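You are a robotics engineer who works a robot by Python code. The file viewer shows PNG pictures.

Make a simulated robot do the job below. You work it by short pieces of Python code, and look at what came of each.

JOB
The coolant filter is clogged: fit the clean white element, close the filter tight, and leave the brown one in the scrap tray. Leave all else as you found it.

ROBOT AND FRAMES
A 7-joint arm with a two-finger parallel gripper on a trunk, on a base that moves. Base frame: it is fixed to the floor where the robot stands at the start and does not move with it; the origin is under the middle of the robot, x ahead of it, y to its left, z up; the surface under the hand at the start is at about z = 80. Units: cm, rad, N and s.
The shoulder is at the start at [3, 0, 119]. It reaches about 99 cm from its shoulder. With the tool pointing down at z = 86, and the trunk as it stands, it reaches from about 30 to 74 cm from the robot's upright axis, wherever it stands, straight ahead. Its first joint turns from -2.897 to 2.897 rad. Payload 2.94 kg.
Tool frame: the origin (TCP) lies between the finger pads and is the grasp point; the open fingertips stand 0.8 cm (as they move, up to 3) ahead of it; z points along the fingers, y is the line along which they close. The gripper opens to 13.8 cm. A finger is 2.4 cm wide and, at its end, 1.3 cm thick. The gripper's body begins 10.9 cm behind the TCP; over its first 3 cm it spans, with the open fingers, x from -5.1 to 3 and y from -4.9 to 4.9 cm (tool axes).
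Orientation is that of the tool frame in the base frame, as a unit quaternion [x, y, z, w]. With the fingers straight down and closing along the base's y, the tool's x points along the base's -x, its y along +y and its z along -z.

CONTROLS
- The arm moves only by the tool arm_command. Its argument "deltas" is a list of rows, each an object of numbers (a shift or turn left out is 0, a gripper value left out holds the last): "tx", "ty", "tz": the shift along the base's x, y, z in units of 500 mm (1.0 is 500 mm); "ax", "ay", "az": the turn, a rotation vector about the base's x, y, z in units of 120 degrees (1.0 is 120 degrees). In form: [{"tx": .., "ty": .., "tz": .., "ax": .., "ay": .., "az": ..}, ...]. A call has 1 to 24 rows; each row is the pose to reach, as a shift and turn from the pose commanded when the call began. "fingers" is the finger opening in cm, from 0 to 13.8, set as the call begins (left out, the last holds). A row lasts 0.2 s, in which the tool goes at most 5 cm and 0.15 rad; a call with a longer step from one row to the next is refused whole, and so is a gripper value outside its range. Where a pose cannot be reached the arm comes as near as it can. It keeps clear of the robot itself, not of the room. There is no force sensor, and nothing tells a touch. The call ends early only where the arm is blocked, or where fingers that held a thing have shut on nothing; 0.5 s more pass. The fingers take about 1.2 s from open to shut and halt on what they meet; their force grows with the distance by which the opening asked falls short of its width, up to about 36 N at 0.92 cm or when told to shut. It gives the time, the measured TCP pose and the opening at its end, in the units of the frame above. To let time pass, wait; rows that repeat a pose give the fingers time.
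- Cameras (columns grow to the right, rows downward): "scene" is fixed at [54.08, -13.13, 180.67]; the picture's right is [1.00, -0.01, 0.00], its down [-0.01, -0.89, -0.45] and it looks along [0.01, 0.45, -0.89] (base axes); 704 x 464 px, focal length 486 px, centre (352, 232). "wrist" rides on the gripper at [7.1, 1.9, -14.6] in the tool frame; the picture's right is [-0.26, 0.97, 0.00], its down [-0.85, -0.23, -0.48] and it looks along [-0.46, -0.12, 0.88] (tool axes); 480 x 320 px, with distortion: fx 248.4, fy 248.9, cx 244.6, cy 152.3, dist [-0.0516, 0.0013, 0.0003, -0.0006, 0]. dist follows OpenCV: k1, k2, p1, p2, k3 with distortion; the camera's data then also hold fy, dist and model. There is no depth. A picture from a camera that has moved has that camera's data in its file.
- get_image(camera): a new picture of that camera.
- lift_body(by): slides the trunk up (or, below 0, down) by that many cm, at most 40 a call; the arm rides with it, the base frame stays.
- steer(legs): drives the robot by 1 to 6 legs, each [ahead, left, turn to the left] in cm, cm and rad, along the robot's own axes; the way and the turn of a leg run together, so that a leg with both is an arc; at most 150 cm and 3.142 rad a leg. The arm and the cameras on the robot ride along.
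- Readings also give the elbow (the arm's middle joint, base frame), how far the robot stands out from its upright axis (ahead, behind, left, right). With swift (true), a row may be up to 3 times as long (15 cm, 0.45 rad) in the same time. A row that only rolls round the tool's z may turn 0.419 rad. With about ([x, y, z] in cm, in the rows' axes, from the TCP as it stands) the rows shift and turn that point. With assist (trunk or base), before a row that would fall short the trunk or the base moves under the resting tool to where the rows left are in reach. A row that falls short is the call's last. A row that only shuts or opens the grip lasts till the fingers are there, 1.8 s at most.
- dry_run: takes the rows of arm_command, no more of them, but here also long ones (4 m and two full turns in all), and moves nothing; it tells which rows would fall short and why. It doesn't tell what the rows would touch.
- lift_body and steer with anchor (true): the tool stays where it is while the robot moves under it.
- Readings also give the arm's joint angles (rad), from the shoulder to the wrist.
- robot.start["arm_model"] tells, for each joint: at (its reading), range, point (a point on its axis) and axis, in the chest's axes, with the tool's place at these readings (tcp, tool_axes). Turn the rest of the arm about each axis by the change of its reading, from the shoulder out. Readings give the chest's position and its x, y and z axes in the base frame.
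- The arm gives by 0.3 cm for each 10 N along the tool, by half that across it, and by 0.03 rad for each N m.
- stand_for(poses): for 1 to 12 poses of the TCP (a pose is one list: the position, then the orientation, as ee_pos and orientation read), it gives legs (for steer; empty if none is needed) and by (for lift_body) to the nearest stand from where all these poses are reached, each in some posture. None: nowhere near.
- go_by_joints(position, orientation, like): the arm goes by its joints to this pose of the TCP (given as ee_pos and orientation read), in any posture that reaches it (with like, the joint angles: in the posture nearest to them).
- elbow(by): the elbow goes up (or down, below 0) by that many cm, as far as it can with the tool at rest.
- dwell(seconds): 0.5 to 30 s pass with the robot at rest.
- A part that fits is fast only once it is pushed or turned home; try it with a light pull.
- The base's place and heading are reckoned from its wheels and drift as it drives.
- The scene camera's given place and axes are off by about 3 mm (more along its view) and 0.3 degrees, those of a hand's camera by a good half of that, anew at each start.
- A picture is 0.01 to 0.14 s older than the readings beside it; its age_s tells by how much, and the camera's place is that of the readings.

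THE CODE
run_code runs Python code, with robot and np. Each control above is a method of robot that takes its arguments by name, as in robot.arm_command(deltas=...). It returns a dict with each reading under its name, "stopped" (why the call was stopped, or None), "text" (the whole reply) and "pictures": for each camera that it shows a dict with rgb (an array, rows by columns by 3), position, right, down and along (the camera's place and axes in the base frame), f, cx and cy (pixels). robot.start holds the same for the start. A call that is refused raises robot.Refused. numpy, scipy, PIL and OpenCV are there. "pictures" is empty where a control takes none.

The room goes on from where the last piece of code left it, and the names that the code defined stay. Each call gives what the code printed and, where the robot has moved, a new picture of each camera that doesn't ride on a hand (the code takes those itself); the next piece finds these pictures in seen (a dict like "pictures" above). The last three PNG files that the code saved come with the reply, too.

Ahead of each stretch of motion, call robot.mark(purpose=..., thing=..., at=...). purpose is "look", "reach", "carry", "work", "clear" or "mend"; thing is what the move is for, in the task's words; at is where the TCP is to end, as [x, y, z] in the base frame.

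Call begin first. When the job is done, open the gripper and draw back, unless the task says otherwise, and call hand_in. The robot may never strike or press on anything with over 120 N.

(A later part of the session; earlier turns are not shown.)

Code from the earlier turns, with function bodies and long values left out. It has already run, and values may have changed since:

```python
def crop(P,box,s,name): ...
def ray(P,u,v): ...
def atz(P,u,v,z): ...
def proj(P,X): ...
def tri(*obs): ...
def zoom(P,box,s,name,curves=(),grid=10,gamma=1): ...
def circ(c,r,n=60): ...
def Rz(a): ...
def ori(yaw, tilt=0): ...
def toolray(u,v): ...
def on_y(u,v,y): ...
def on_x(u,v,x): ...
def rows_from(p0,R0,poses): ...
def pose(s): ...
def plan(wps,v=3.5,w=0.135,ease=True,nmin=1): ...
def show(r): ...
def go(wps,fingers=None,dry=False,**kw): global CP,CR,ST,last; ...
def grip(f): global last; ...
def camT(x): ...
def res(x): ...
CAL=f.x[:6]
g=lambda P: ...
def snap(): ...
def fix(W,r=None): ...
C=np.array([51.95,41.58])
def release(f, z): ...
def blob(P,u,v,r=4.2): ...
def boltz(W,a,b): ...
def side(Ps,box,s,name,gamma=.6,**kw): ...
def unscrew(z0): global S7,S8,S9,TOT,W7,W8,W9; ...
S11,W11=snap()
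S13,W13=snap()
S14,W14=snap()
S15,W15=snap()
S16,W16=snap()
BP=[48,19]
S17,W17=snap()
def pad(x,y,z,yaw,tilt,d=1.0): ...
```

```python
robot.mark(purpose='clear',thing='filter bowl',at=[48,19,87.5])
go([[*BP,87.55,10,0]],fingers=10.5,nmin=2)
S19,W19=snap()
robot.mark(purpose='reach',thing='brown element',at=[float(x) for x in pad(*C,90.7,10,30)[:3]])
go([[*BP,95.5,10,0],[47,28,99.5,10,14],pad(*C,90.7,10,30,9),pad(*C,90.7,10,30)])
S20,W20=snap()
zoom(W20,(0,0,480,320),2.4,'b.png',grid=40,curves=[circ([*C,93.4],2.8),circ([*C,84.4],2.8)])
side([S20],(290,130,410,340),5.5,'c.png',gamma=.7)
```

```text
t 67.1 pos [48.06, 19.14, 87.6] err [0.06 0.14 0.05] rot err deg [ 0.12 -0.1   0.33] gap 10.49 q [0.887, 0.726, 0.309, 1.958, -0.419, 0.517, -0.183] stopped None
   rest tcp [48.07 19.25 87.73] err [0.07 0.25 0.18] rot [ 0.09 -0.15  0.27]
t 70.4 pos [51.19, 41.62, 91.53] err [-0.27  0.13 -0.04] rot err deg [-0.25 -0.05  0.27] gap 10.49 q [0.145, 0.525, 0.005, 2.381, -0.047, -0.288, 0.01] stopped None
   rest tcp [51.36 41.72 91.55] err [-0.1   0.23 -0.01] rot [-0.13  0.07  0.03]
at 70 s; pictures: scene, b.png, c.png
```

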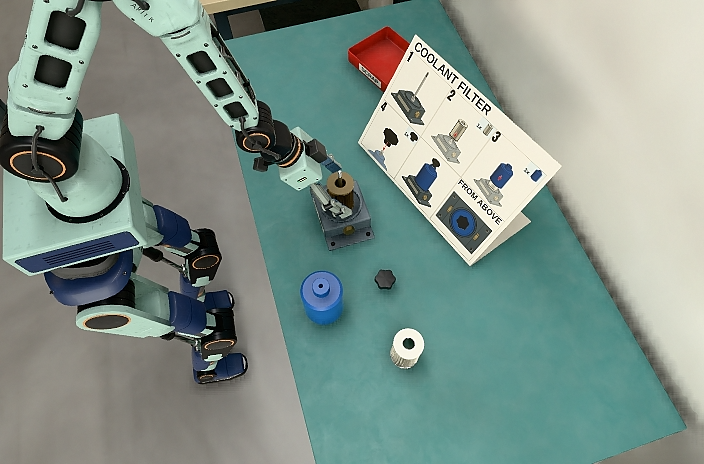

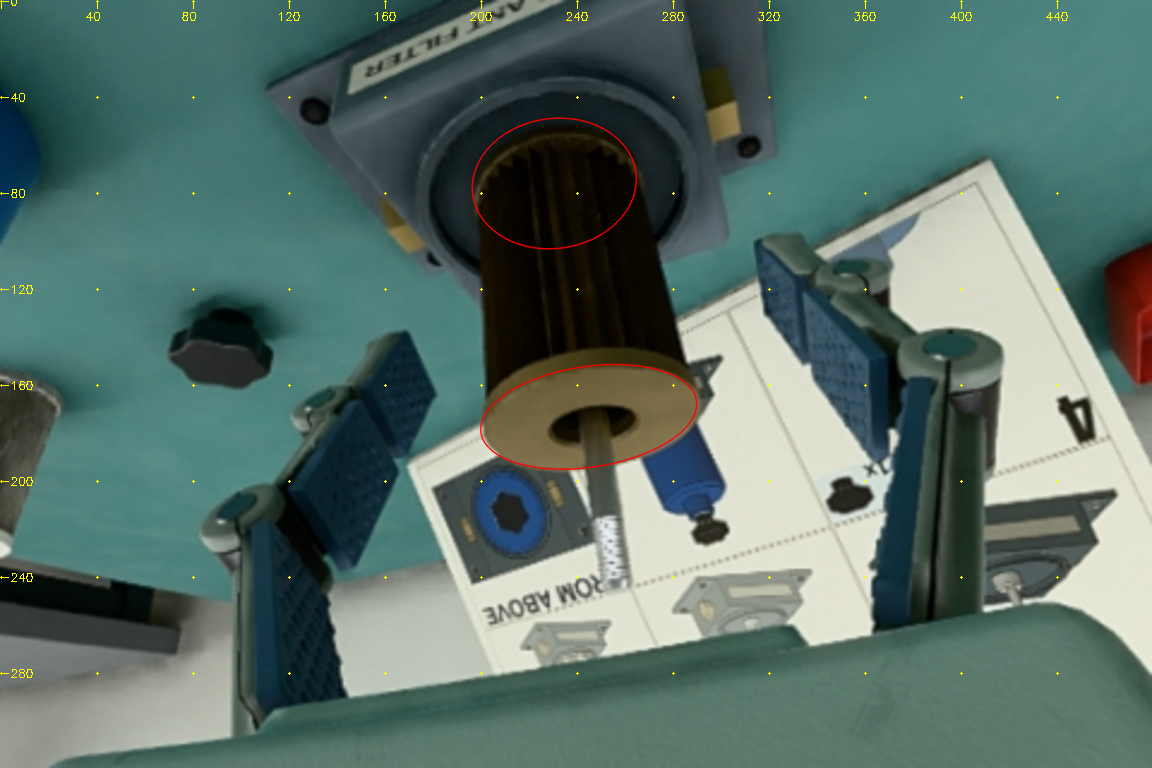

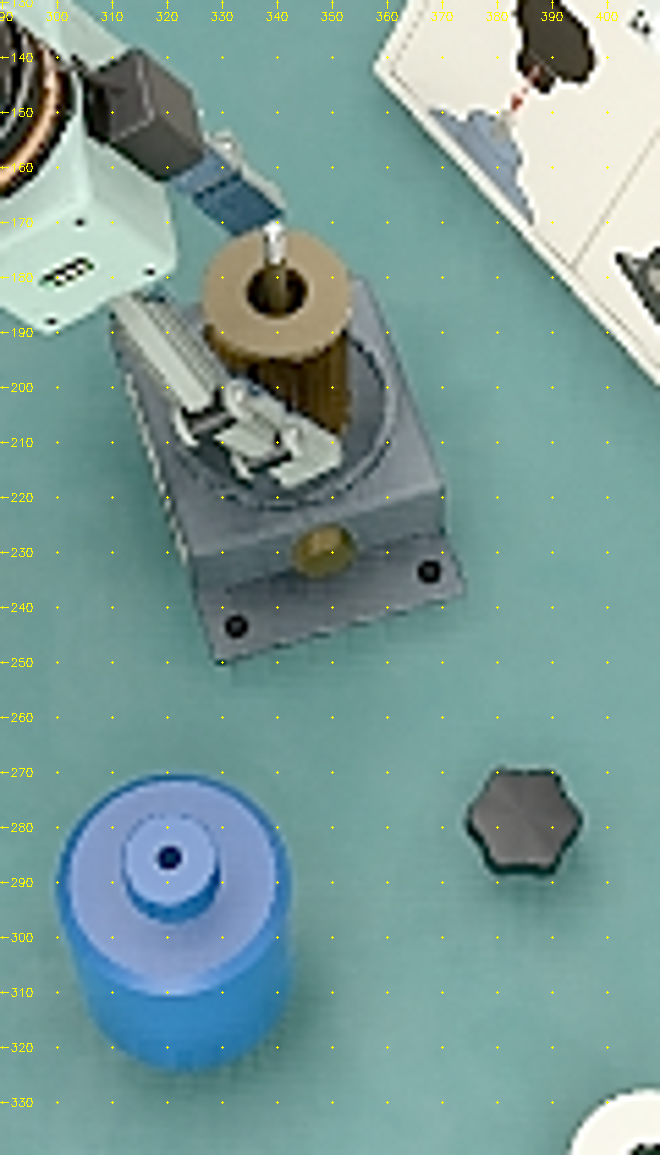

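```python
grip(0)
S21,W21=snap()
robot.mark(purpose='carry',thing='brown element',at=[float(x) for x in pad(65.2,87.2,86.5,40,30)[:3]])
go([pad(*C,93.2,10,30)],v=1.8)
S22,W22=snap()
side([W20,W21,W22],(130,30,360,290),2.2,'a.png',grid=20)
side([S20,S21,S22],(300,130,385,255),5.5,'c.png',gamma=.7)
```

```text
t 71.8 pos [51.2, 41.65, 91.59] err [-0.26  0.16  0.02] rot err deg [-0.05 -0.03 -0.04] gap 5.74 q [0.145, 0.525, 0.005, 2.381, -0.045, -0.29, 0.012] stopped None
   rest tcp [51.34 41.55 91.68] err [-0.12  0.05  0.11] rot [-0.01 -0.03 -0.22]
t 72.6 pos [51.31, 41.95, 94.02] err [-0.15  0.46 -0.05] rot err deg [0.02 0.09 0.11] gap 5.74 q [0.155, 0.447, 0.017, 2.381, -0.052, -0.209, 0.019] stopped None
   rest tcp [51.48 41.89 94.15] err [0.02 0.4  0.09] rot [ 0.16  0.21 -0.  ]
at 73 s; pictures: scene, a.png, c.png
```

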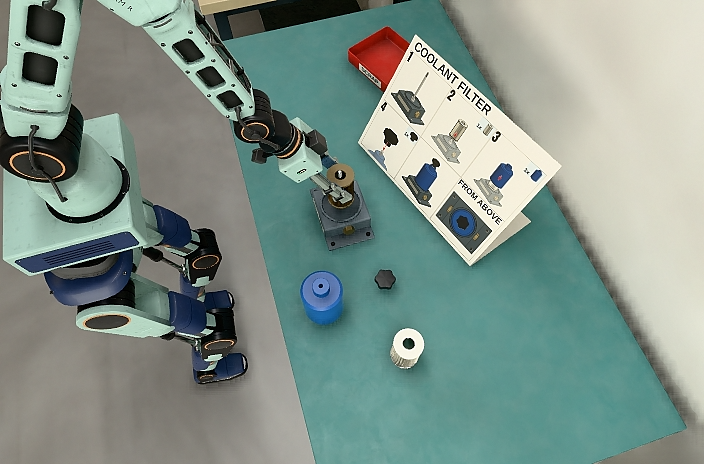

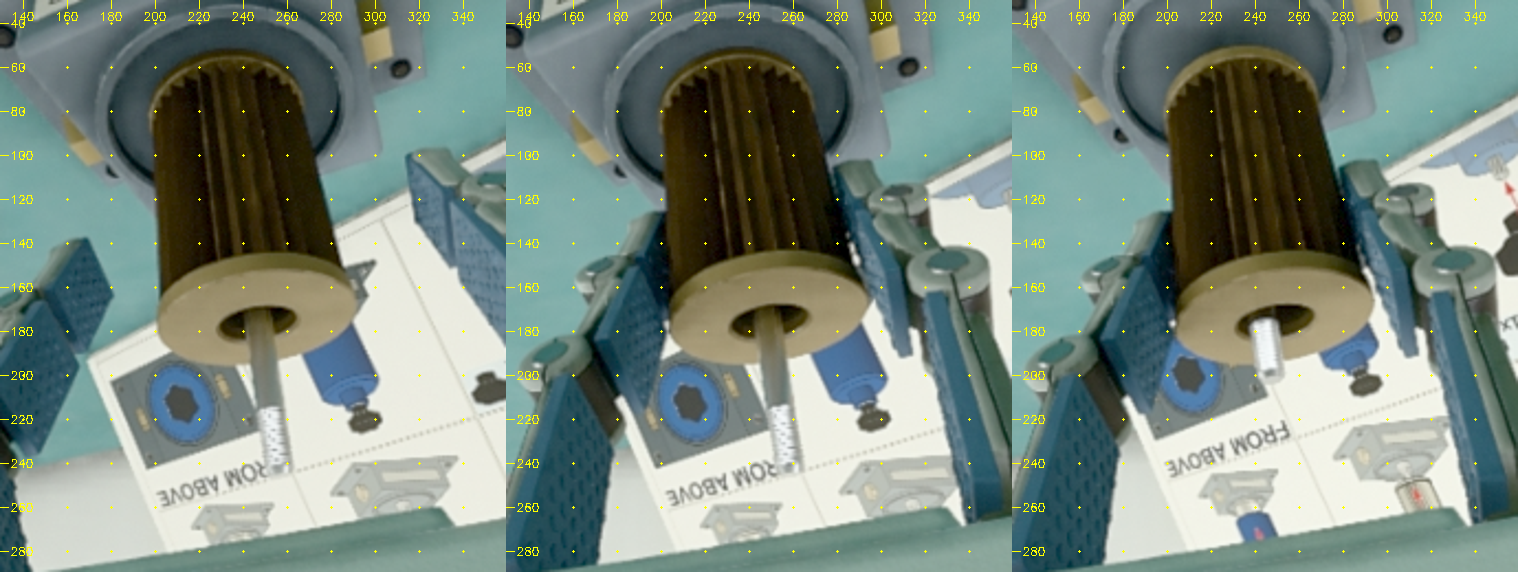

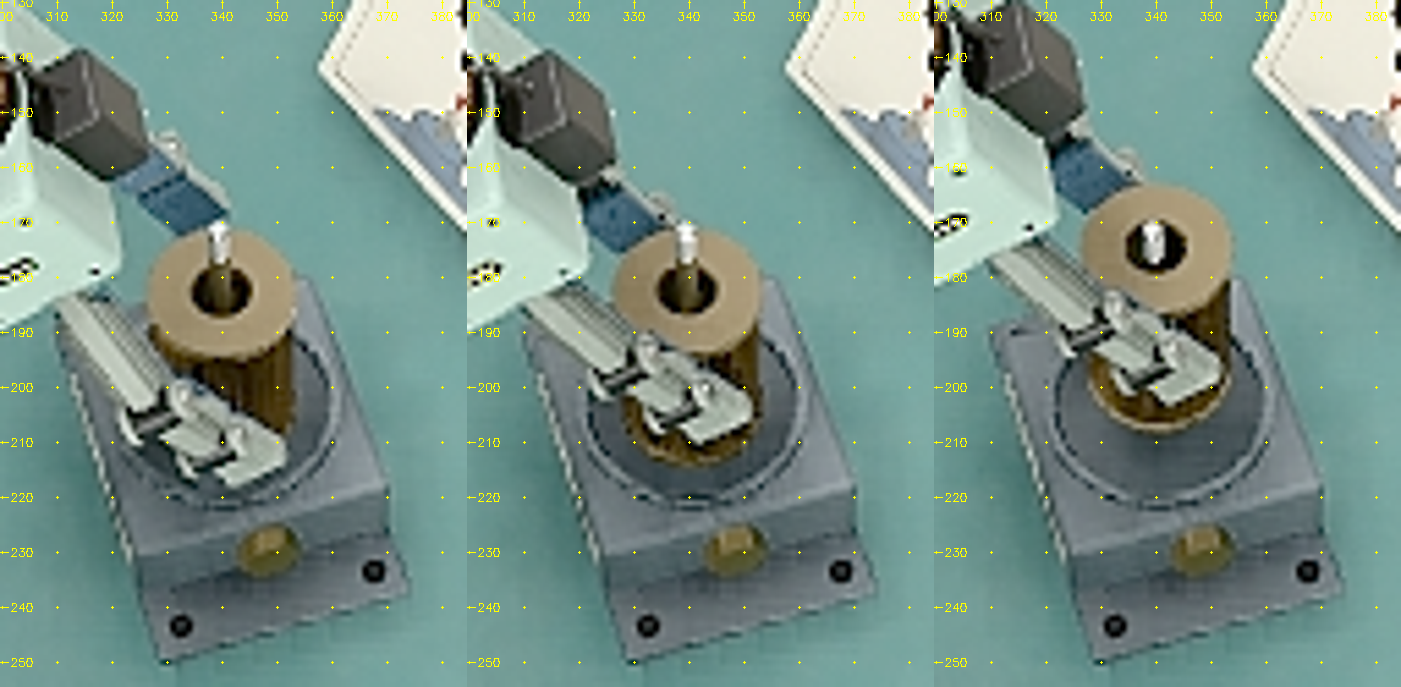

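```python
TP=[65.0,87.3]
r=go([pad(C[0],C[1]-.15,101,10,30),pad(C[0],C[1]-.15,105.3,10,30),pad(50,49,106,16,30),pad(49.5,68,103,32,30),pad(60,83,96.5,39,30),pad(*TP,92,40,30)])
print(r['text'])
S23,W23=snap()
zoom(W23,(0,0,480,320),2.4,'b.png',grid=40,curves=[circ([*TP,80.3],2.8)])
side([S23],(290,0,430,260),4.5,'c.png',gamma=.7)
```

```text
t 77.2 pos [64.65, 87.28, 93.0] err [0.03 0.3  0.13] rot err deg [ 0.01 -0.08 -0.18] gap 5.74 q [-0.325, 1.126, 0.272, 1.012, -0.464, 0.527, 0.309] stopped None
clock: 77.2
ee_pos: [64.65, 87.28, 93.0]
orientation: [-0.329, 0.908, 0.088, 0.244]
finger_gap: 5.74
joint angles: [-0.325, 1.126, 0.272, 1.012, -0.464, 0.527, 0.309]
elbow: [32.89, 54.82, 131.51]
joints allow a turn about the tool's z of: [3.316, -3.665]
trunk travel left (down, up): [-41.0, 4.4]
robot x, y, heading: [2.82, 34.34, 0.277]
stands out: [78.2, 28.3, 38.9, 28.3]
chest position: [2.7, 33.92, 118.92]
chest axes: [[0.9608, 0.2774, -0.0002], [-0.2774, 0.9608, -0.0001], [0.0001, 0.0002, 1.0]]
   rest tcp [64.65 87.43 93.07] err [0.03 0.46 0.2 ] rot [ 0.13  0.01 -0.09]
at 77 s; pictures: scene, b.png, c.png
```

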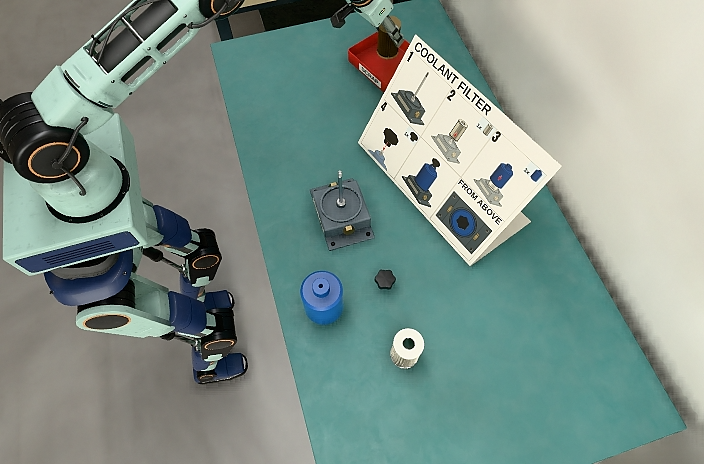

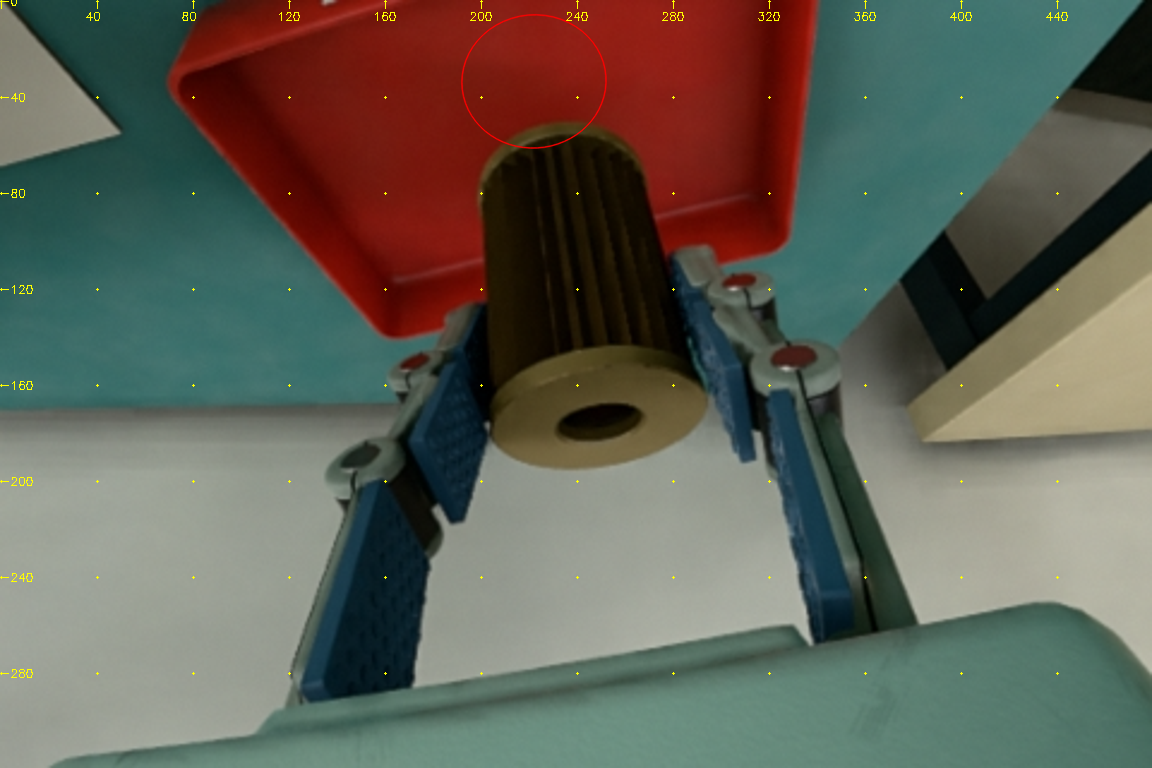

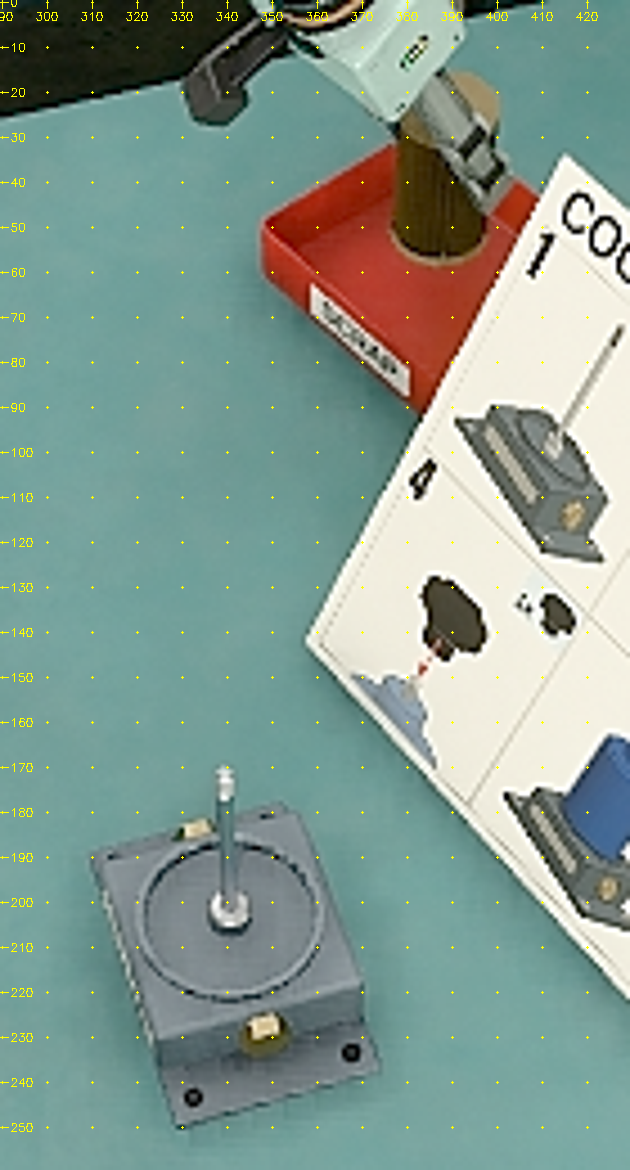

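```python
r=go([pad(*TP,86.3,40,30)],v=2.5)
S24,W24=snap()
side([W23,W24],(130,20,360,240),3,'a.png',grid=20)
side([S24],(330,0,430,110),7,'c.png',gamma=.7)
```

```text
t 78.4 pos [64.68, 87.1, 87.53] err [0.06 0.12 0.36] rot err deg [-0.02 -0.09 -0.07] gap 5.74 q [-0.337, 1.218, 0.243, 0.988, -0.471, 0.452, 0.323] stopped None
   rest tcp [64.62 87.38 87.57] err [-0.   0.4  0.4] rot [ 0.19  0.02 -0.18]
at 78 s; pictures: scene, a.png, c.png
```

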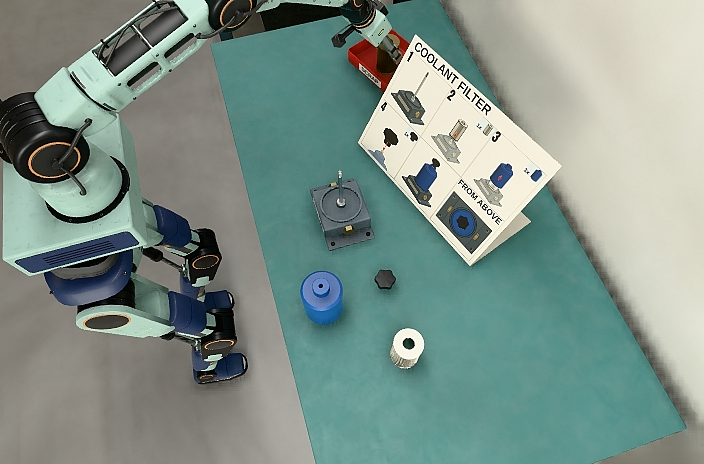

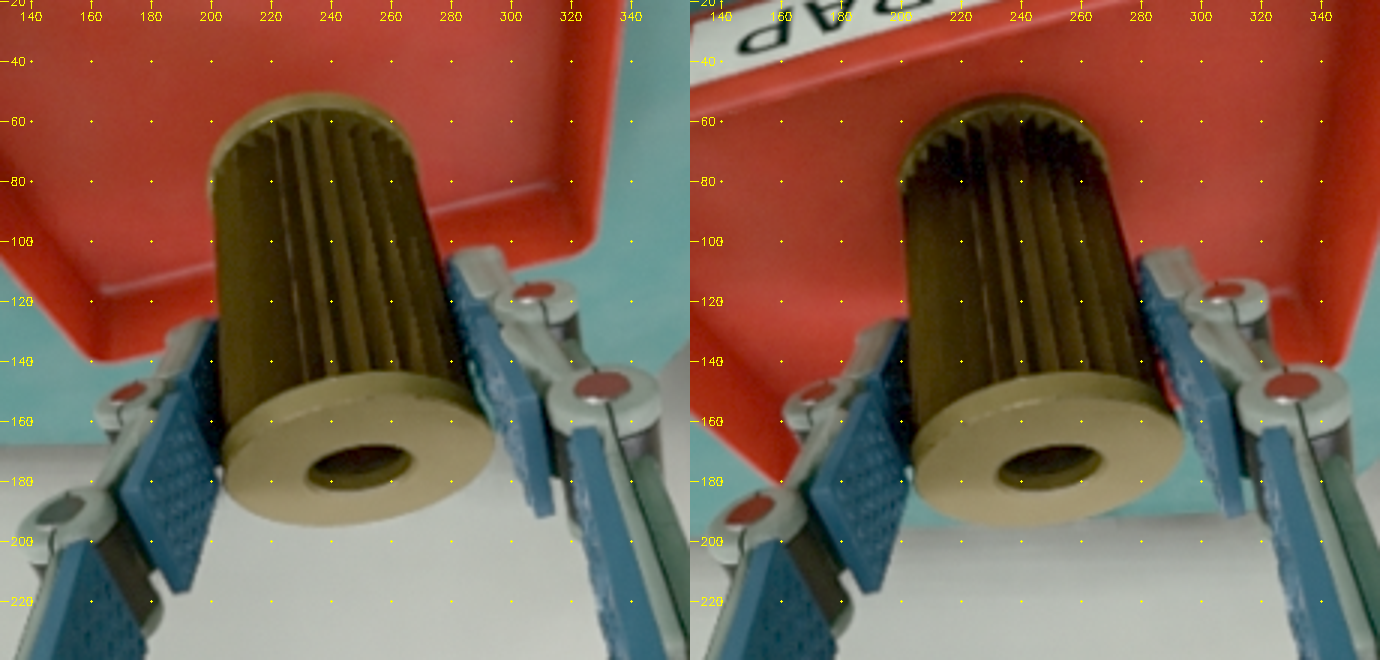

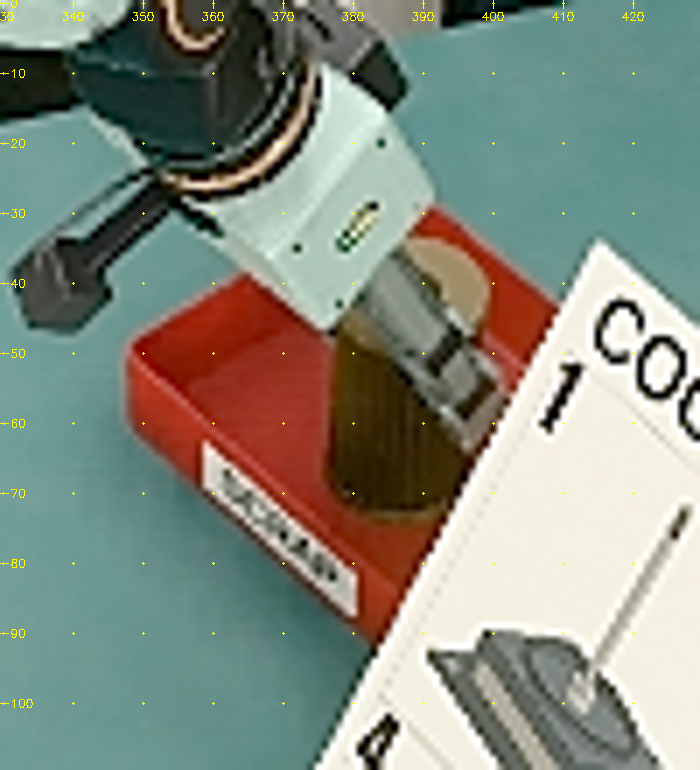

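```python
robot.mark(purpose='clear',thing='brown element',at=[float(x) for x in pad(*TP,86.55,40,30)[:3]])
go([pad(*TP,86.55,40,30)],fingers=9,nmin=2)
EP=[64.4,8.4]
robot.mark(purpose='reach',thing='white element',at=[*EP,87.3])
r=go([pad(*TP,86.55,40,30,9),[50,68,103,32,24],[50,42,105,20,12],[60,17,102,12,3],[*EP,94,10,0]],v=4.5)
S25,W25=snap()
zoom(W25,(150,40,340,220),5,'b.png',grid=10,curves=[circ([*EP,89],2.85)])
side([S25],(330,0,430,110),7,'c.png',gamma=.7)
```

```text
t 79.3 pos [64.72, 87.14, 87.58] err [0.1  0.16 0.16] rot err deg [ 0.13 -0.1   0.37] gap 8.97 q [-0.333, 1.218, 0.25, 0.986, -0.473, 0.452, 0.309] stopped None
t 84.8 pos [64.29, 8.8, 94.22] err [-0.11  0.4   0.22] rot err deg [-0.12  0.1   0.1 ] gap 8.97 q [0.766, 0.997, 0.134, 1.094, -0.133, 1.059, -0.522] stopped None
   rest tcp [64.21  8.86 94.21] err [-0.19  0.46  0.21] rot [ 0.01  0.22 -0.02]
at 85 s; pictures: scene, b.png, c.png
```

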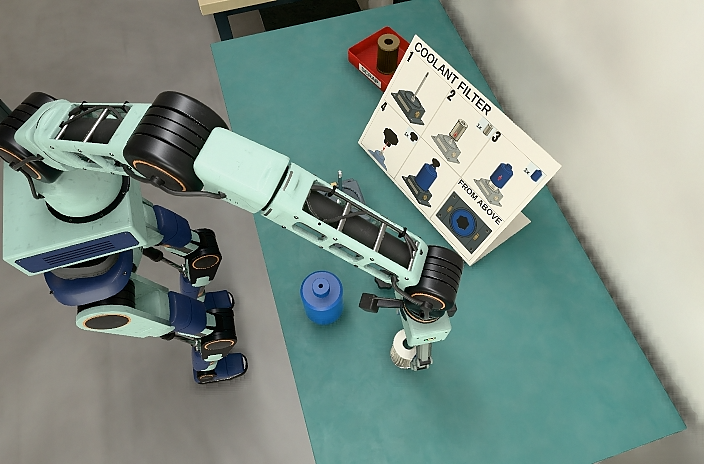

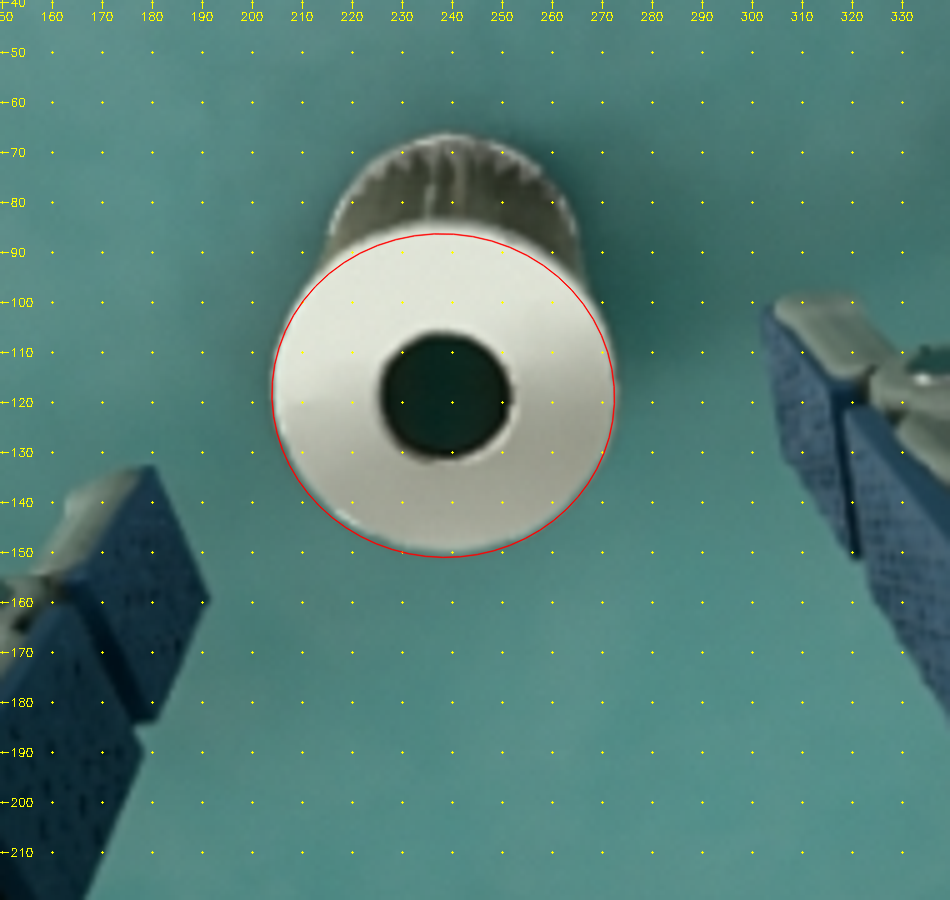

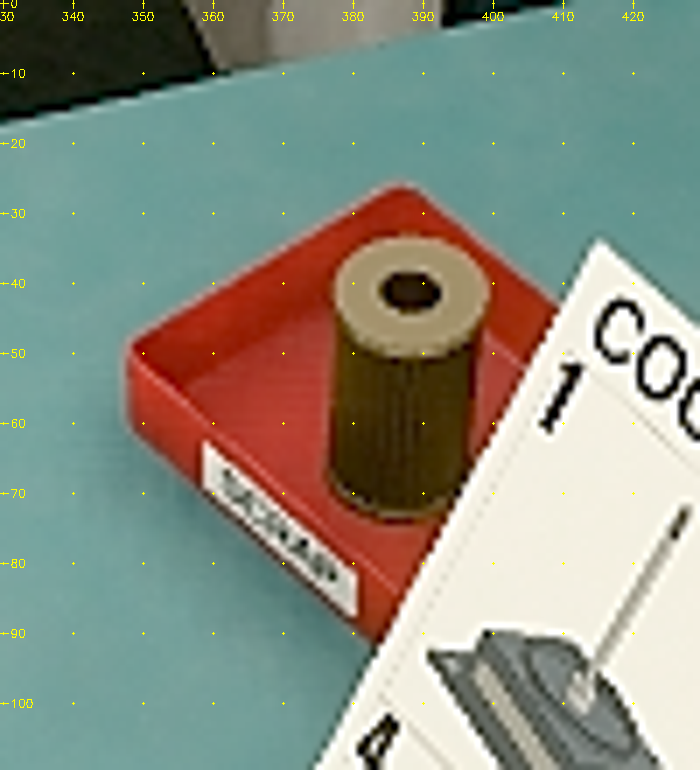

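```python
go([[64.45,8.15,87.3,10,0]],v=3)
S26,W26=snap()
grip(0)
S27,W27=snap()
print('axis px',proj(camT(CAL),[[0,0,-1.6],[0,0,0.8],[0,0,7.4]]))
def tcirc(W,c,r): return W['R'].apply(circ(c,r))+W['tcp']
zoom(W27,(170,60,320,230),5,'a.png',curves=[tcirc(W27,[0,0,-1.55],2.85),tcirc(W27,[0,0,-1.55],1.1),tcirc(W27,[0,0,7.4],2.85)])
if 5.4<last['finger_gap']<6:
    robot.mark(purpose='carry',thing='white element',at=[*C,91.8])
    go([[64.3,8.5,94,10,0],[61,21,104,10,0],[53.3,38,107.5,10,0],[52.05,41.4,106,10,0]],v=4)
    S28,W28=snap()
    zoom(W28,(150,0,340,230),4.5,'b.png',curves=[tcirc(W28,[0,0,-1.55],2.85),tcirc(W28,[0,0,7.4],2.85),circ([52.05,41.7,84.6],4.5)])
    side([S28],(300,110,385,255),7,'c.png',gamma=.7)
```

```text
t 86.1 pos [64.55, 8.54, 87.38] err [0.1  0.39 0.08] rot err deg [-0.12  0.1   0.1 ] gap 8.97 q [0.763, 1.115, 0.122, 1.068, -0.138, 0.969, -0.524] stopped None
   rest tcp [64.57  8.56 87.4 ] err [0.12 0.41 0.1 ] rot [0.03 0.16 0.03]
t 87.2 pos [64.54, 8.53, 87.43] err [0.09 0.38 0.13] rot err deg [-0.11 -0.01  0.1 ] gap 5.7 q [0.763, 1.114, 0.122, 1.068, -0.136, 0.967, -0.525] stopped None
   rest tcp [64.57  8.56 87.44] err [0.12 0.41 0.14] rot [0.04 0.12 0.01]
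axis px [[243.   158.52]
 [243.16 140.77]
 [243.44 109.23]]
t 90.5 pos [52.05, 41.55, 105.91] err [ 0.    0.15 -0.09] rot err deg [-0.11 -0.01 -0.02] gap 5.7 q [0.328, 0.393, 0.239, 1.82, -0.113, 0.944, 0.066] stopped None
   rest tcp [ 52.11  41.59 105.85] err [ 0.06  0.19 -0.15] rot [-0.08  0.13  0.03]
at 90 s; pictures: scene, a.png, b.png, c.png
```

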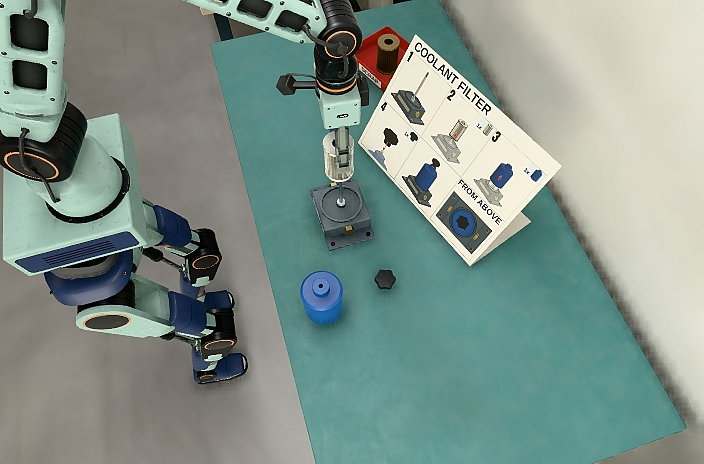

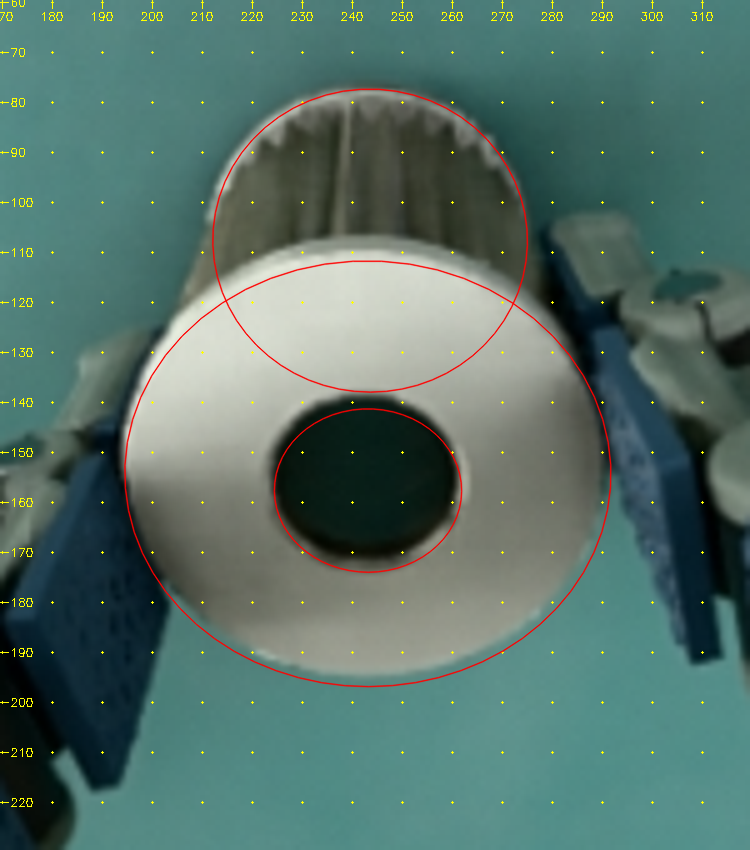

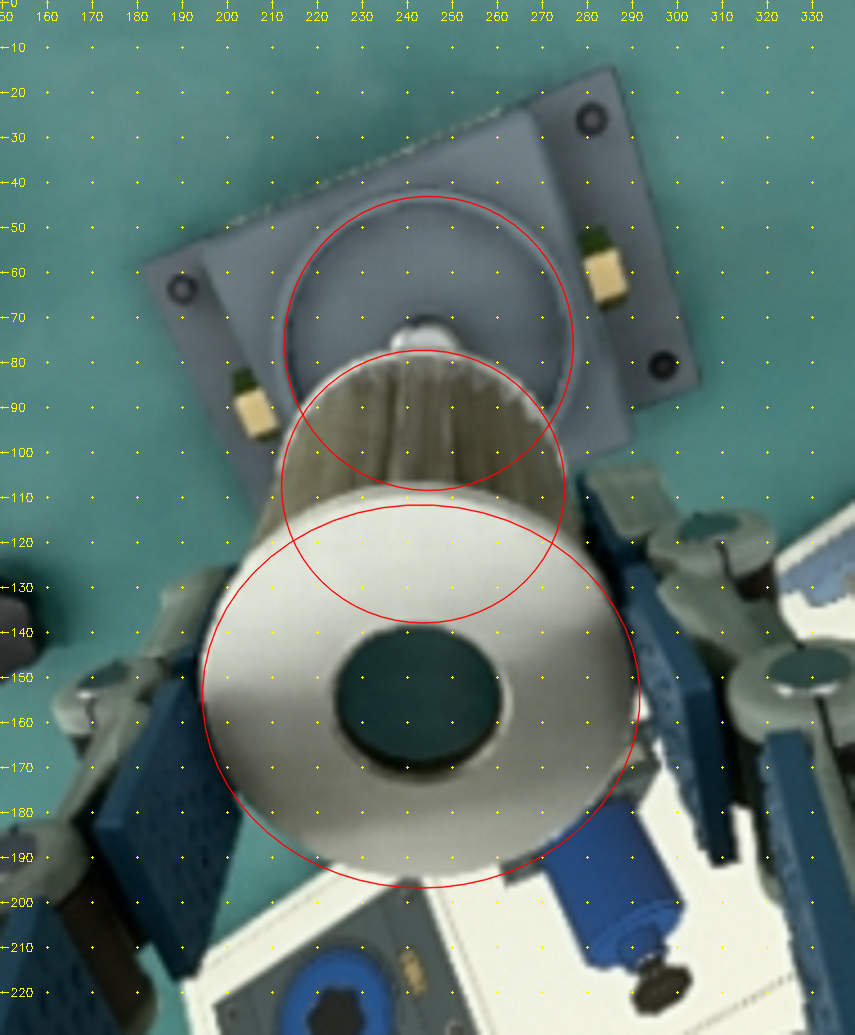

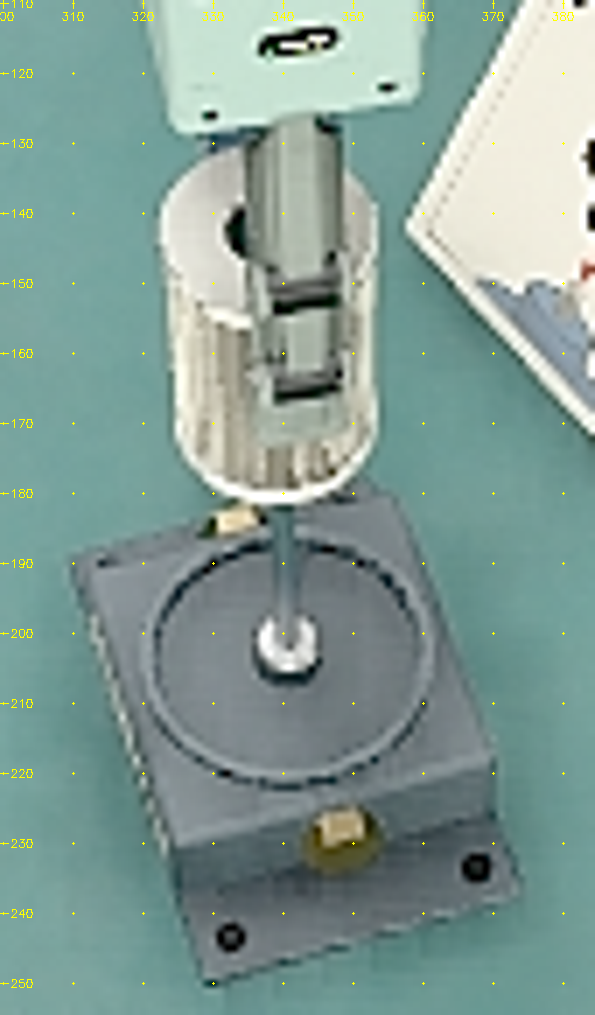

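```python
go([[52.05,41.42,94,10,0]],v=2.5)
S29,W29=snap()
zoom(W29,(150,20,340,230),4.5,'b.png',curves=[tcirc(W29,[0.1,0,-1.5],1.1),tcirc(W29,[0.1,0,W29['tcp'][2]-97.55],.4),tcirc(W29,[0.05,0,W29['tcp'][2]-84.7],4.5)])
side([S29],(300,130,385,255),7,'c.png',gamma=.9)
```

```text
t 92.2 pos [51.92, 41.89, 94.16] err [-0.13  0.47  0.16] rot err deg [-0.12  0.1   0.1 ] gap 5.7 q [0.281, 0.595, 0.188, 1.897, -0.173, 0.667, 0.117] stopped None
   rest tcp [51.87 41.88 94.17] err [-0.18  0.46  0.17] rot [-0.09  0.22 -0.08]
at 92 s; pictures: scene, b.png, c.png
```

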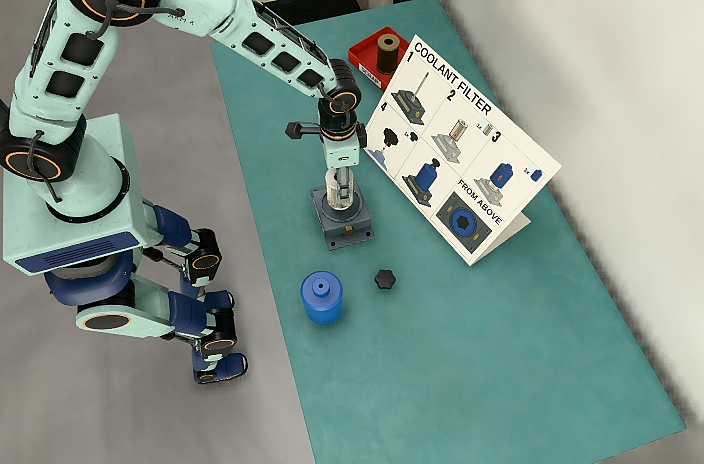

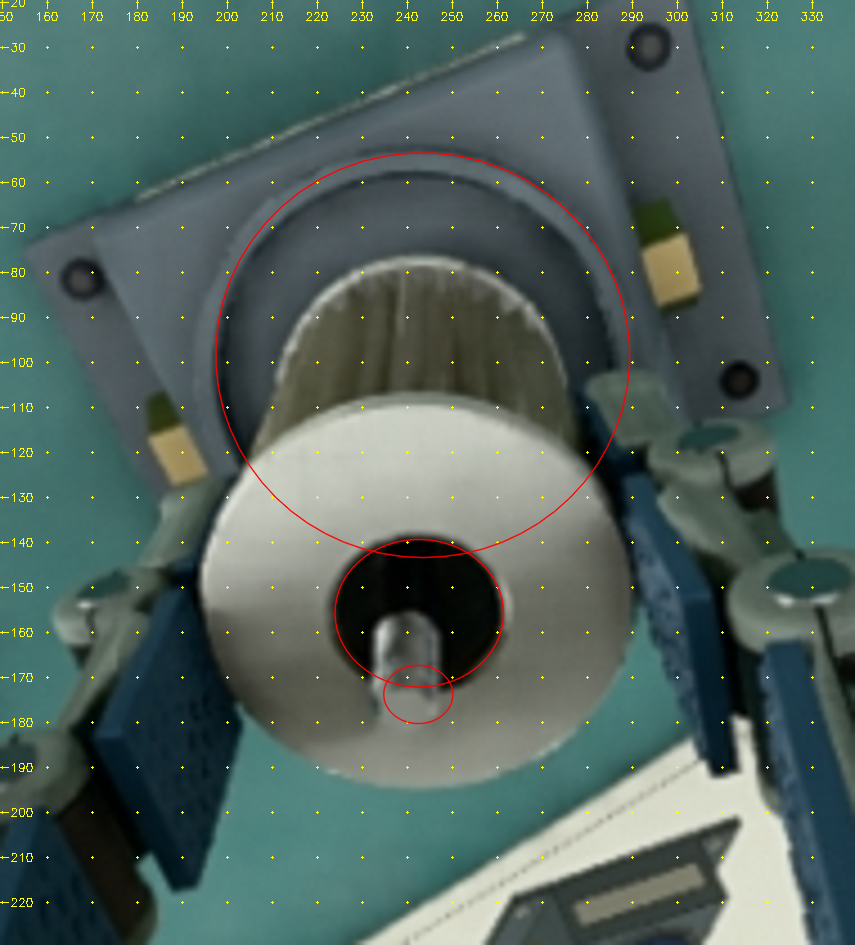

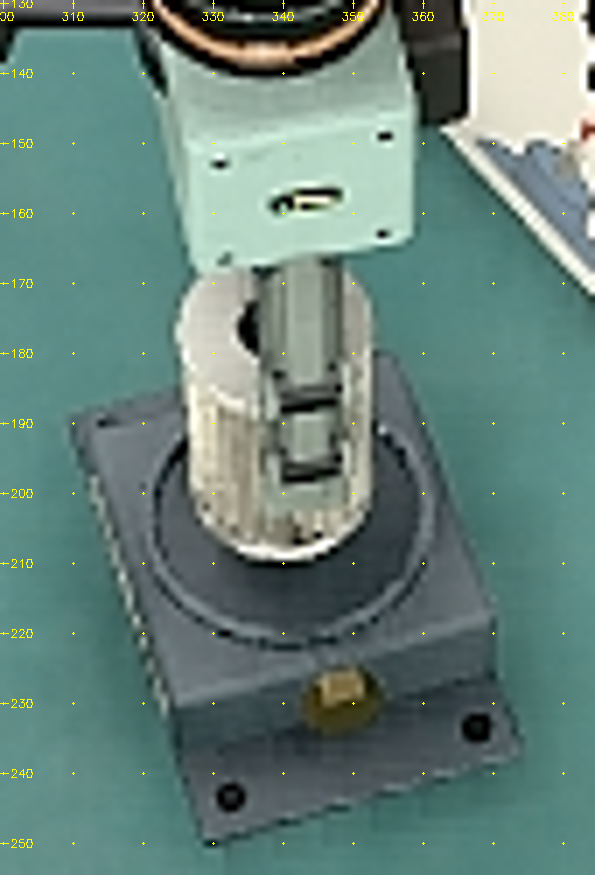

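```python
robot.mark(purpose='work',thing='white element',at=[52.0,41.7,91.8])
go([[52.16,41.27,93.4,10,0],[52.16,41.27,91.05,10,0]],v=1.2)
S30,W30=snap()
zoom(W30,(150,20,340,230),4.5,'b.png',curves=[tcirc(W30,[0.1,0,-1.5],1.1),tcirc(W30,[0.1,0,W30['tcp'][2]-97.55],.4),tcirc(W30,[0.05,0,W30['tcp'][2]-84.7],4.5)])
side([S17,S30],(310,160,375,235),10,'c.png',gamma=.9)
```

```text
t 93.2 pos [52.05, 41.64, 91.95] err [-0.11  0.37  0.9 ] rot err deg [0.   0.   0.44] gap 5.7 q [0.276, 0.651, 0.178, 1.888, -0.183, 0.621, 0.115] stopped None
   rest tcp [52.1  41.69 91.83] err [-0.06  0.42  0.78] rot [0.12 0.14 0.25]
at 93 s; pictures: scene, b.png, c.png
```

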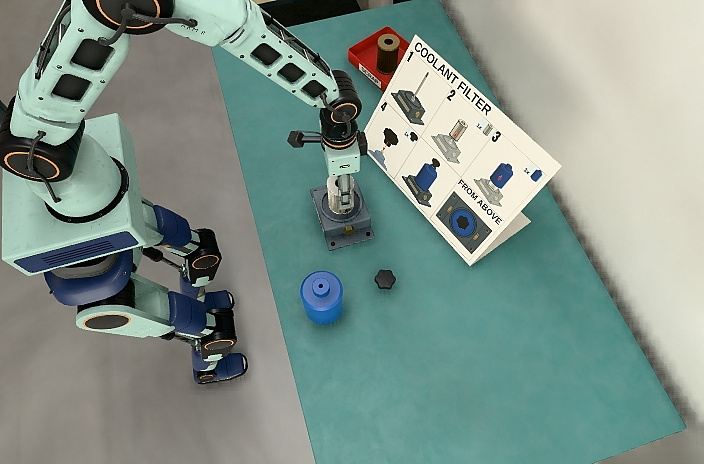

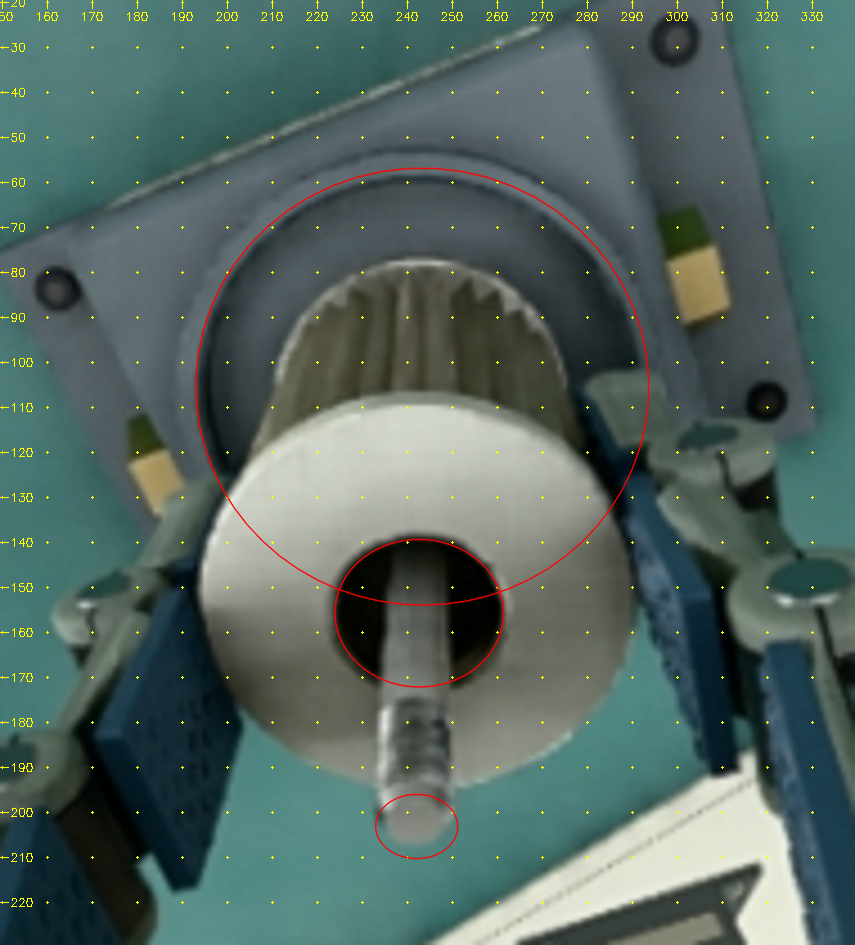

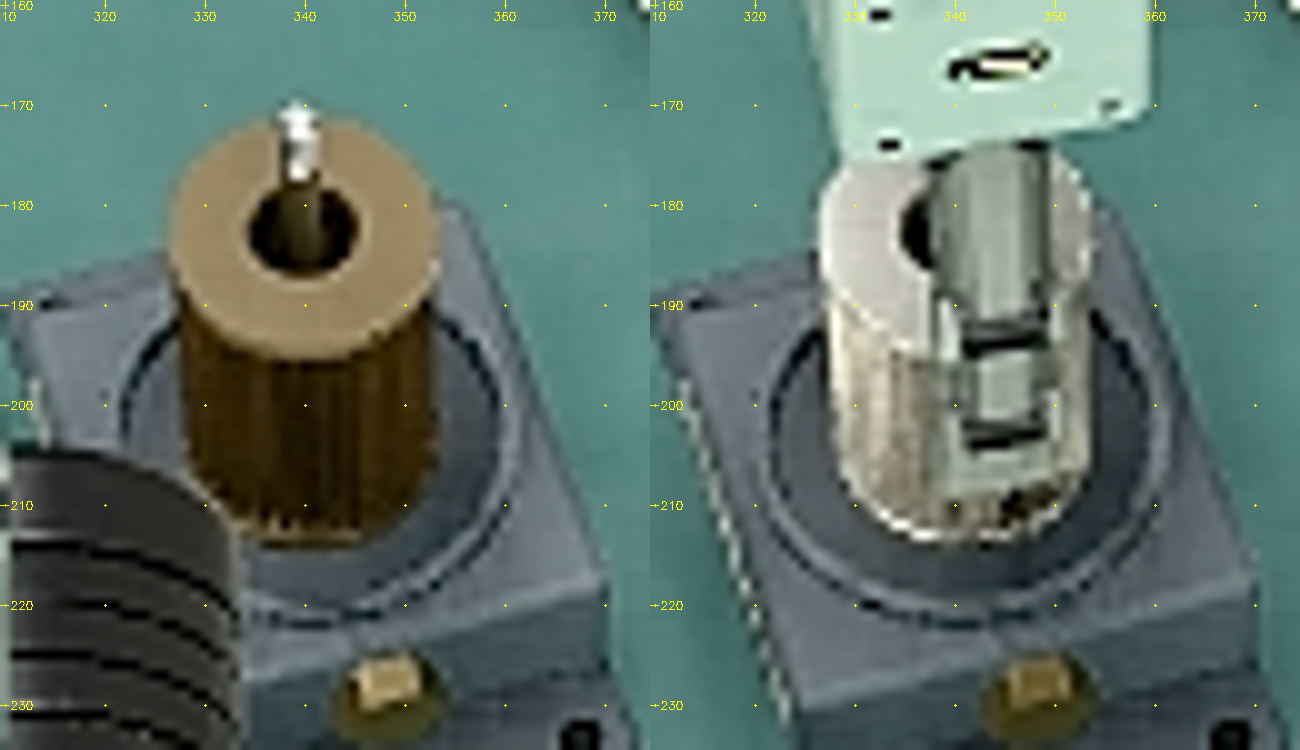

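```python
robot.mark(purpose='clear',thing='white element',at=[52.05,41.65,91.9])
go([[52.16,41.27,91.7,10,0]],fingers=10.5,nmin=2)
robot.mark(purpose='reach',thing='filter bowl',at=[48.05,19.2,87.5])
go([[52.16,41.27,100.3,10,0],[50.7,33.5,101.8,10,0],[48.4,20.5,98.3,10,0],[48.15,18.85,93.5,10,0],[48.15,18.85,87.4,10,0]],v=3.8)
S31,W31=snap()
side([W19,W31],(150,40,340,240),3.5,'a.png',grid=20)
side([S17,S31],(310,160,375,235),10,'c.png',gamma=.9)
```

```text
t 94.1 pos [52.31, 41.54, 91.99] err [0.15 0.27 0.29] rot err deg [0.21 0.25 0.21] gap 10.44 q [0.281, 0.648, 0.178, 1.89, -0.18, 0.623, 0.112] stopped None
t 97.2 pos [48.28, 19.04, 87.69] err [0.13 0.19 0.29] rot err deg [0.23 0.02 0.21] gap 10.44 q [0.723, 0.709, 0.105, 1.946, -0.14, 0.494, -0.415] stopped None
   rest tcp [48.35 19.21 87.43] err [0.2  0.36 0.03] rot [ 0.23  0.01 -0.01]
at 97 s; pictures: scene, a.png, c.png
```

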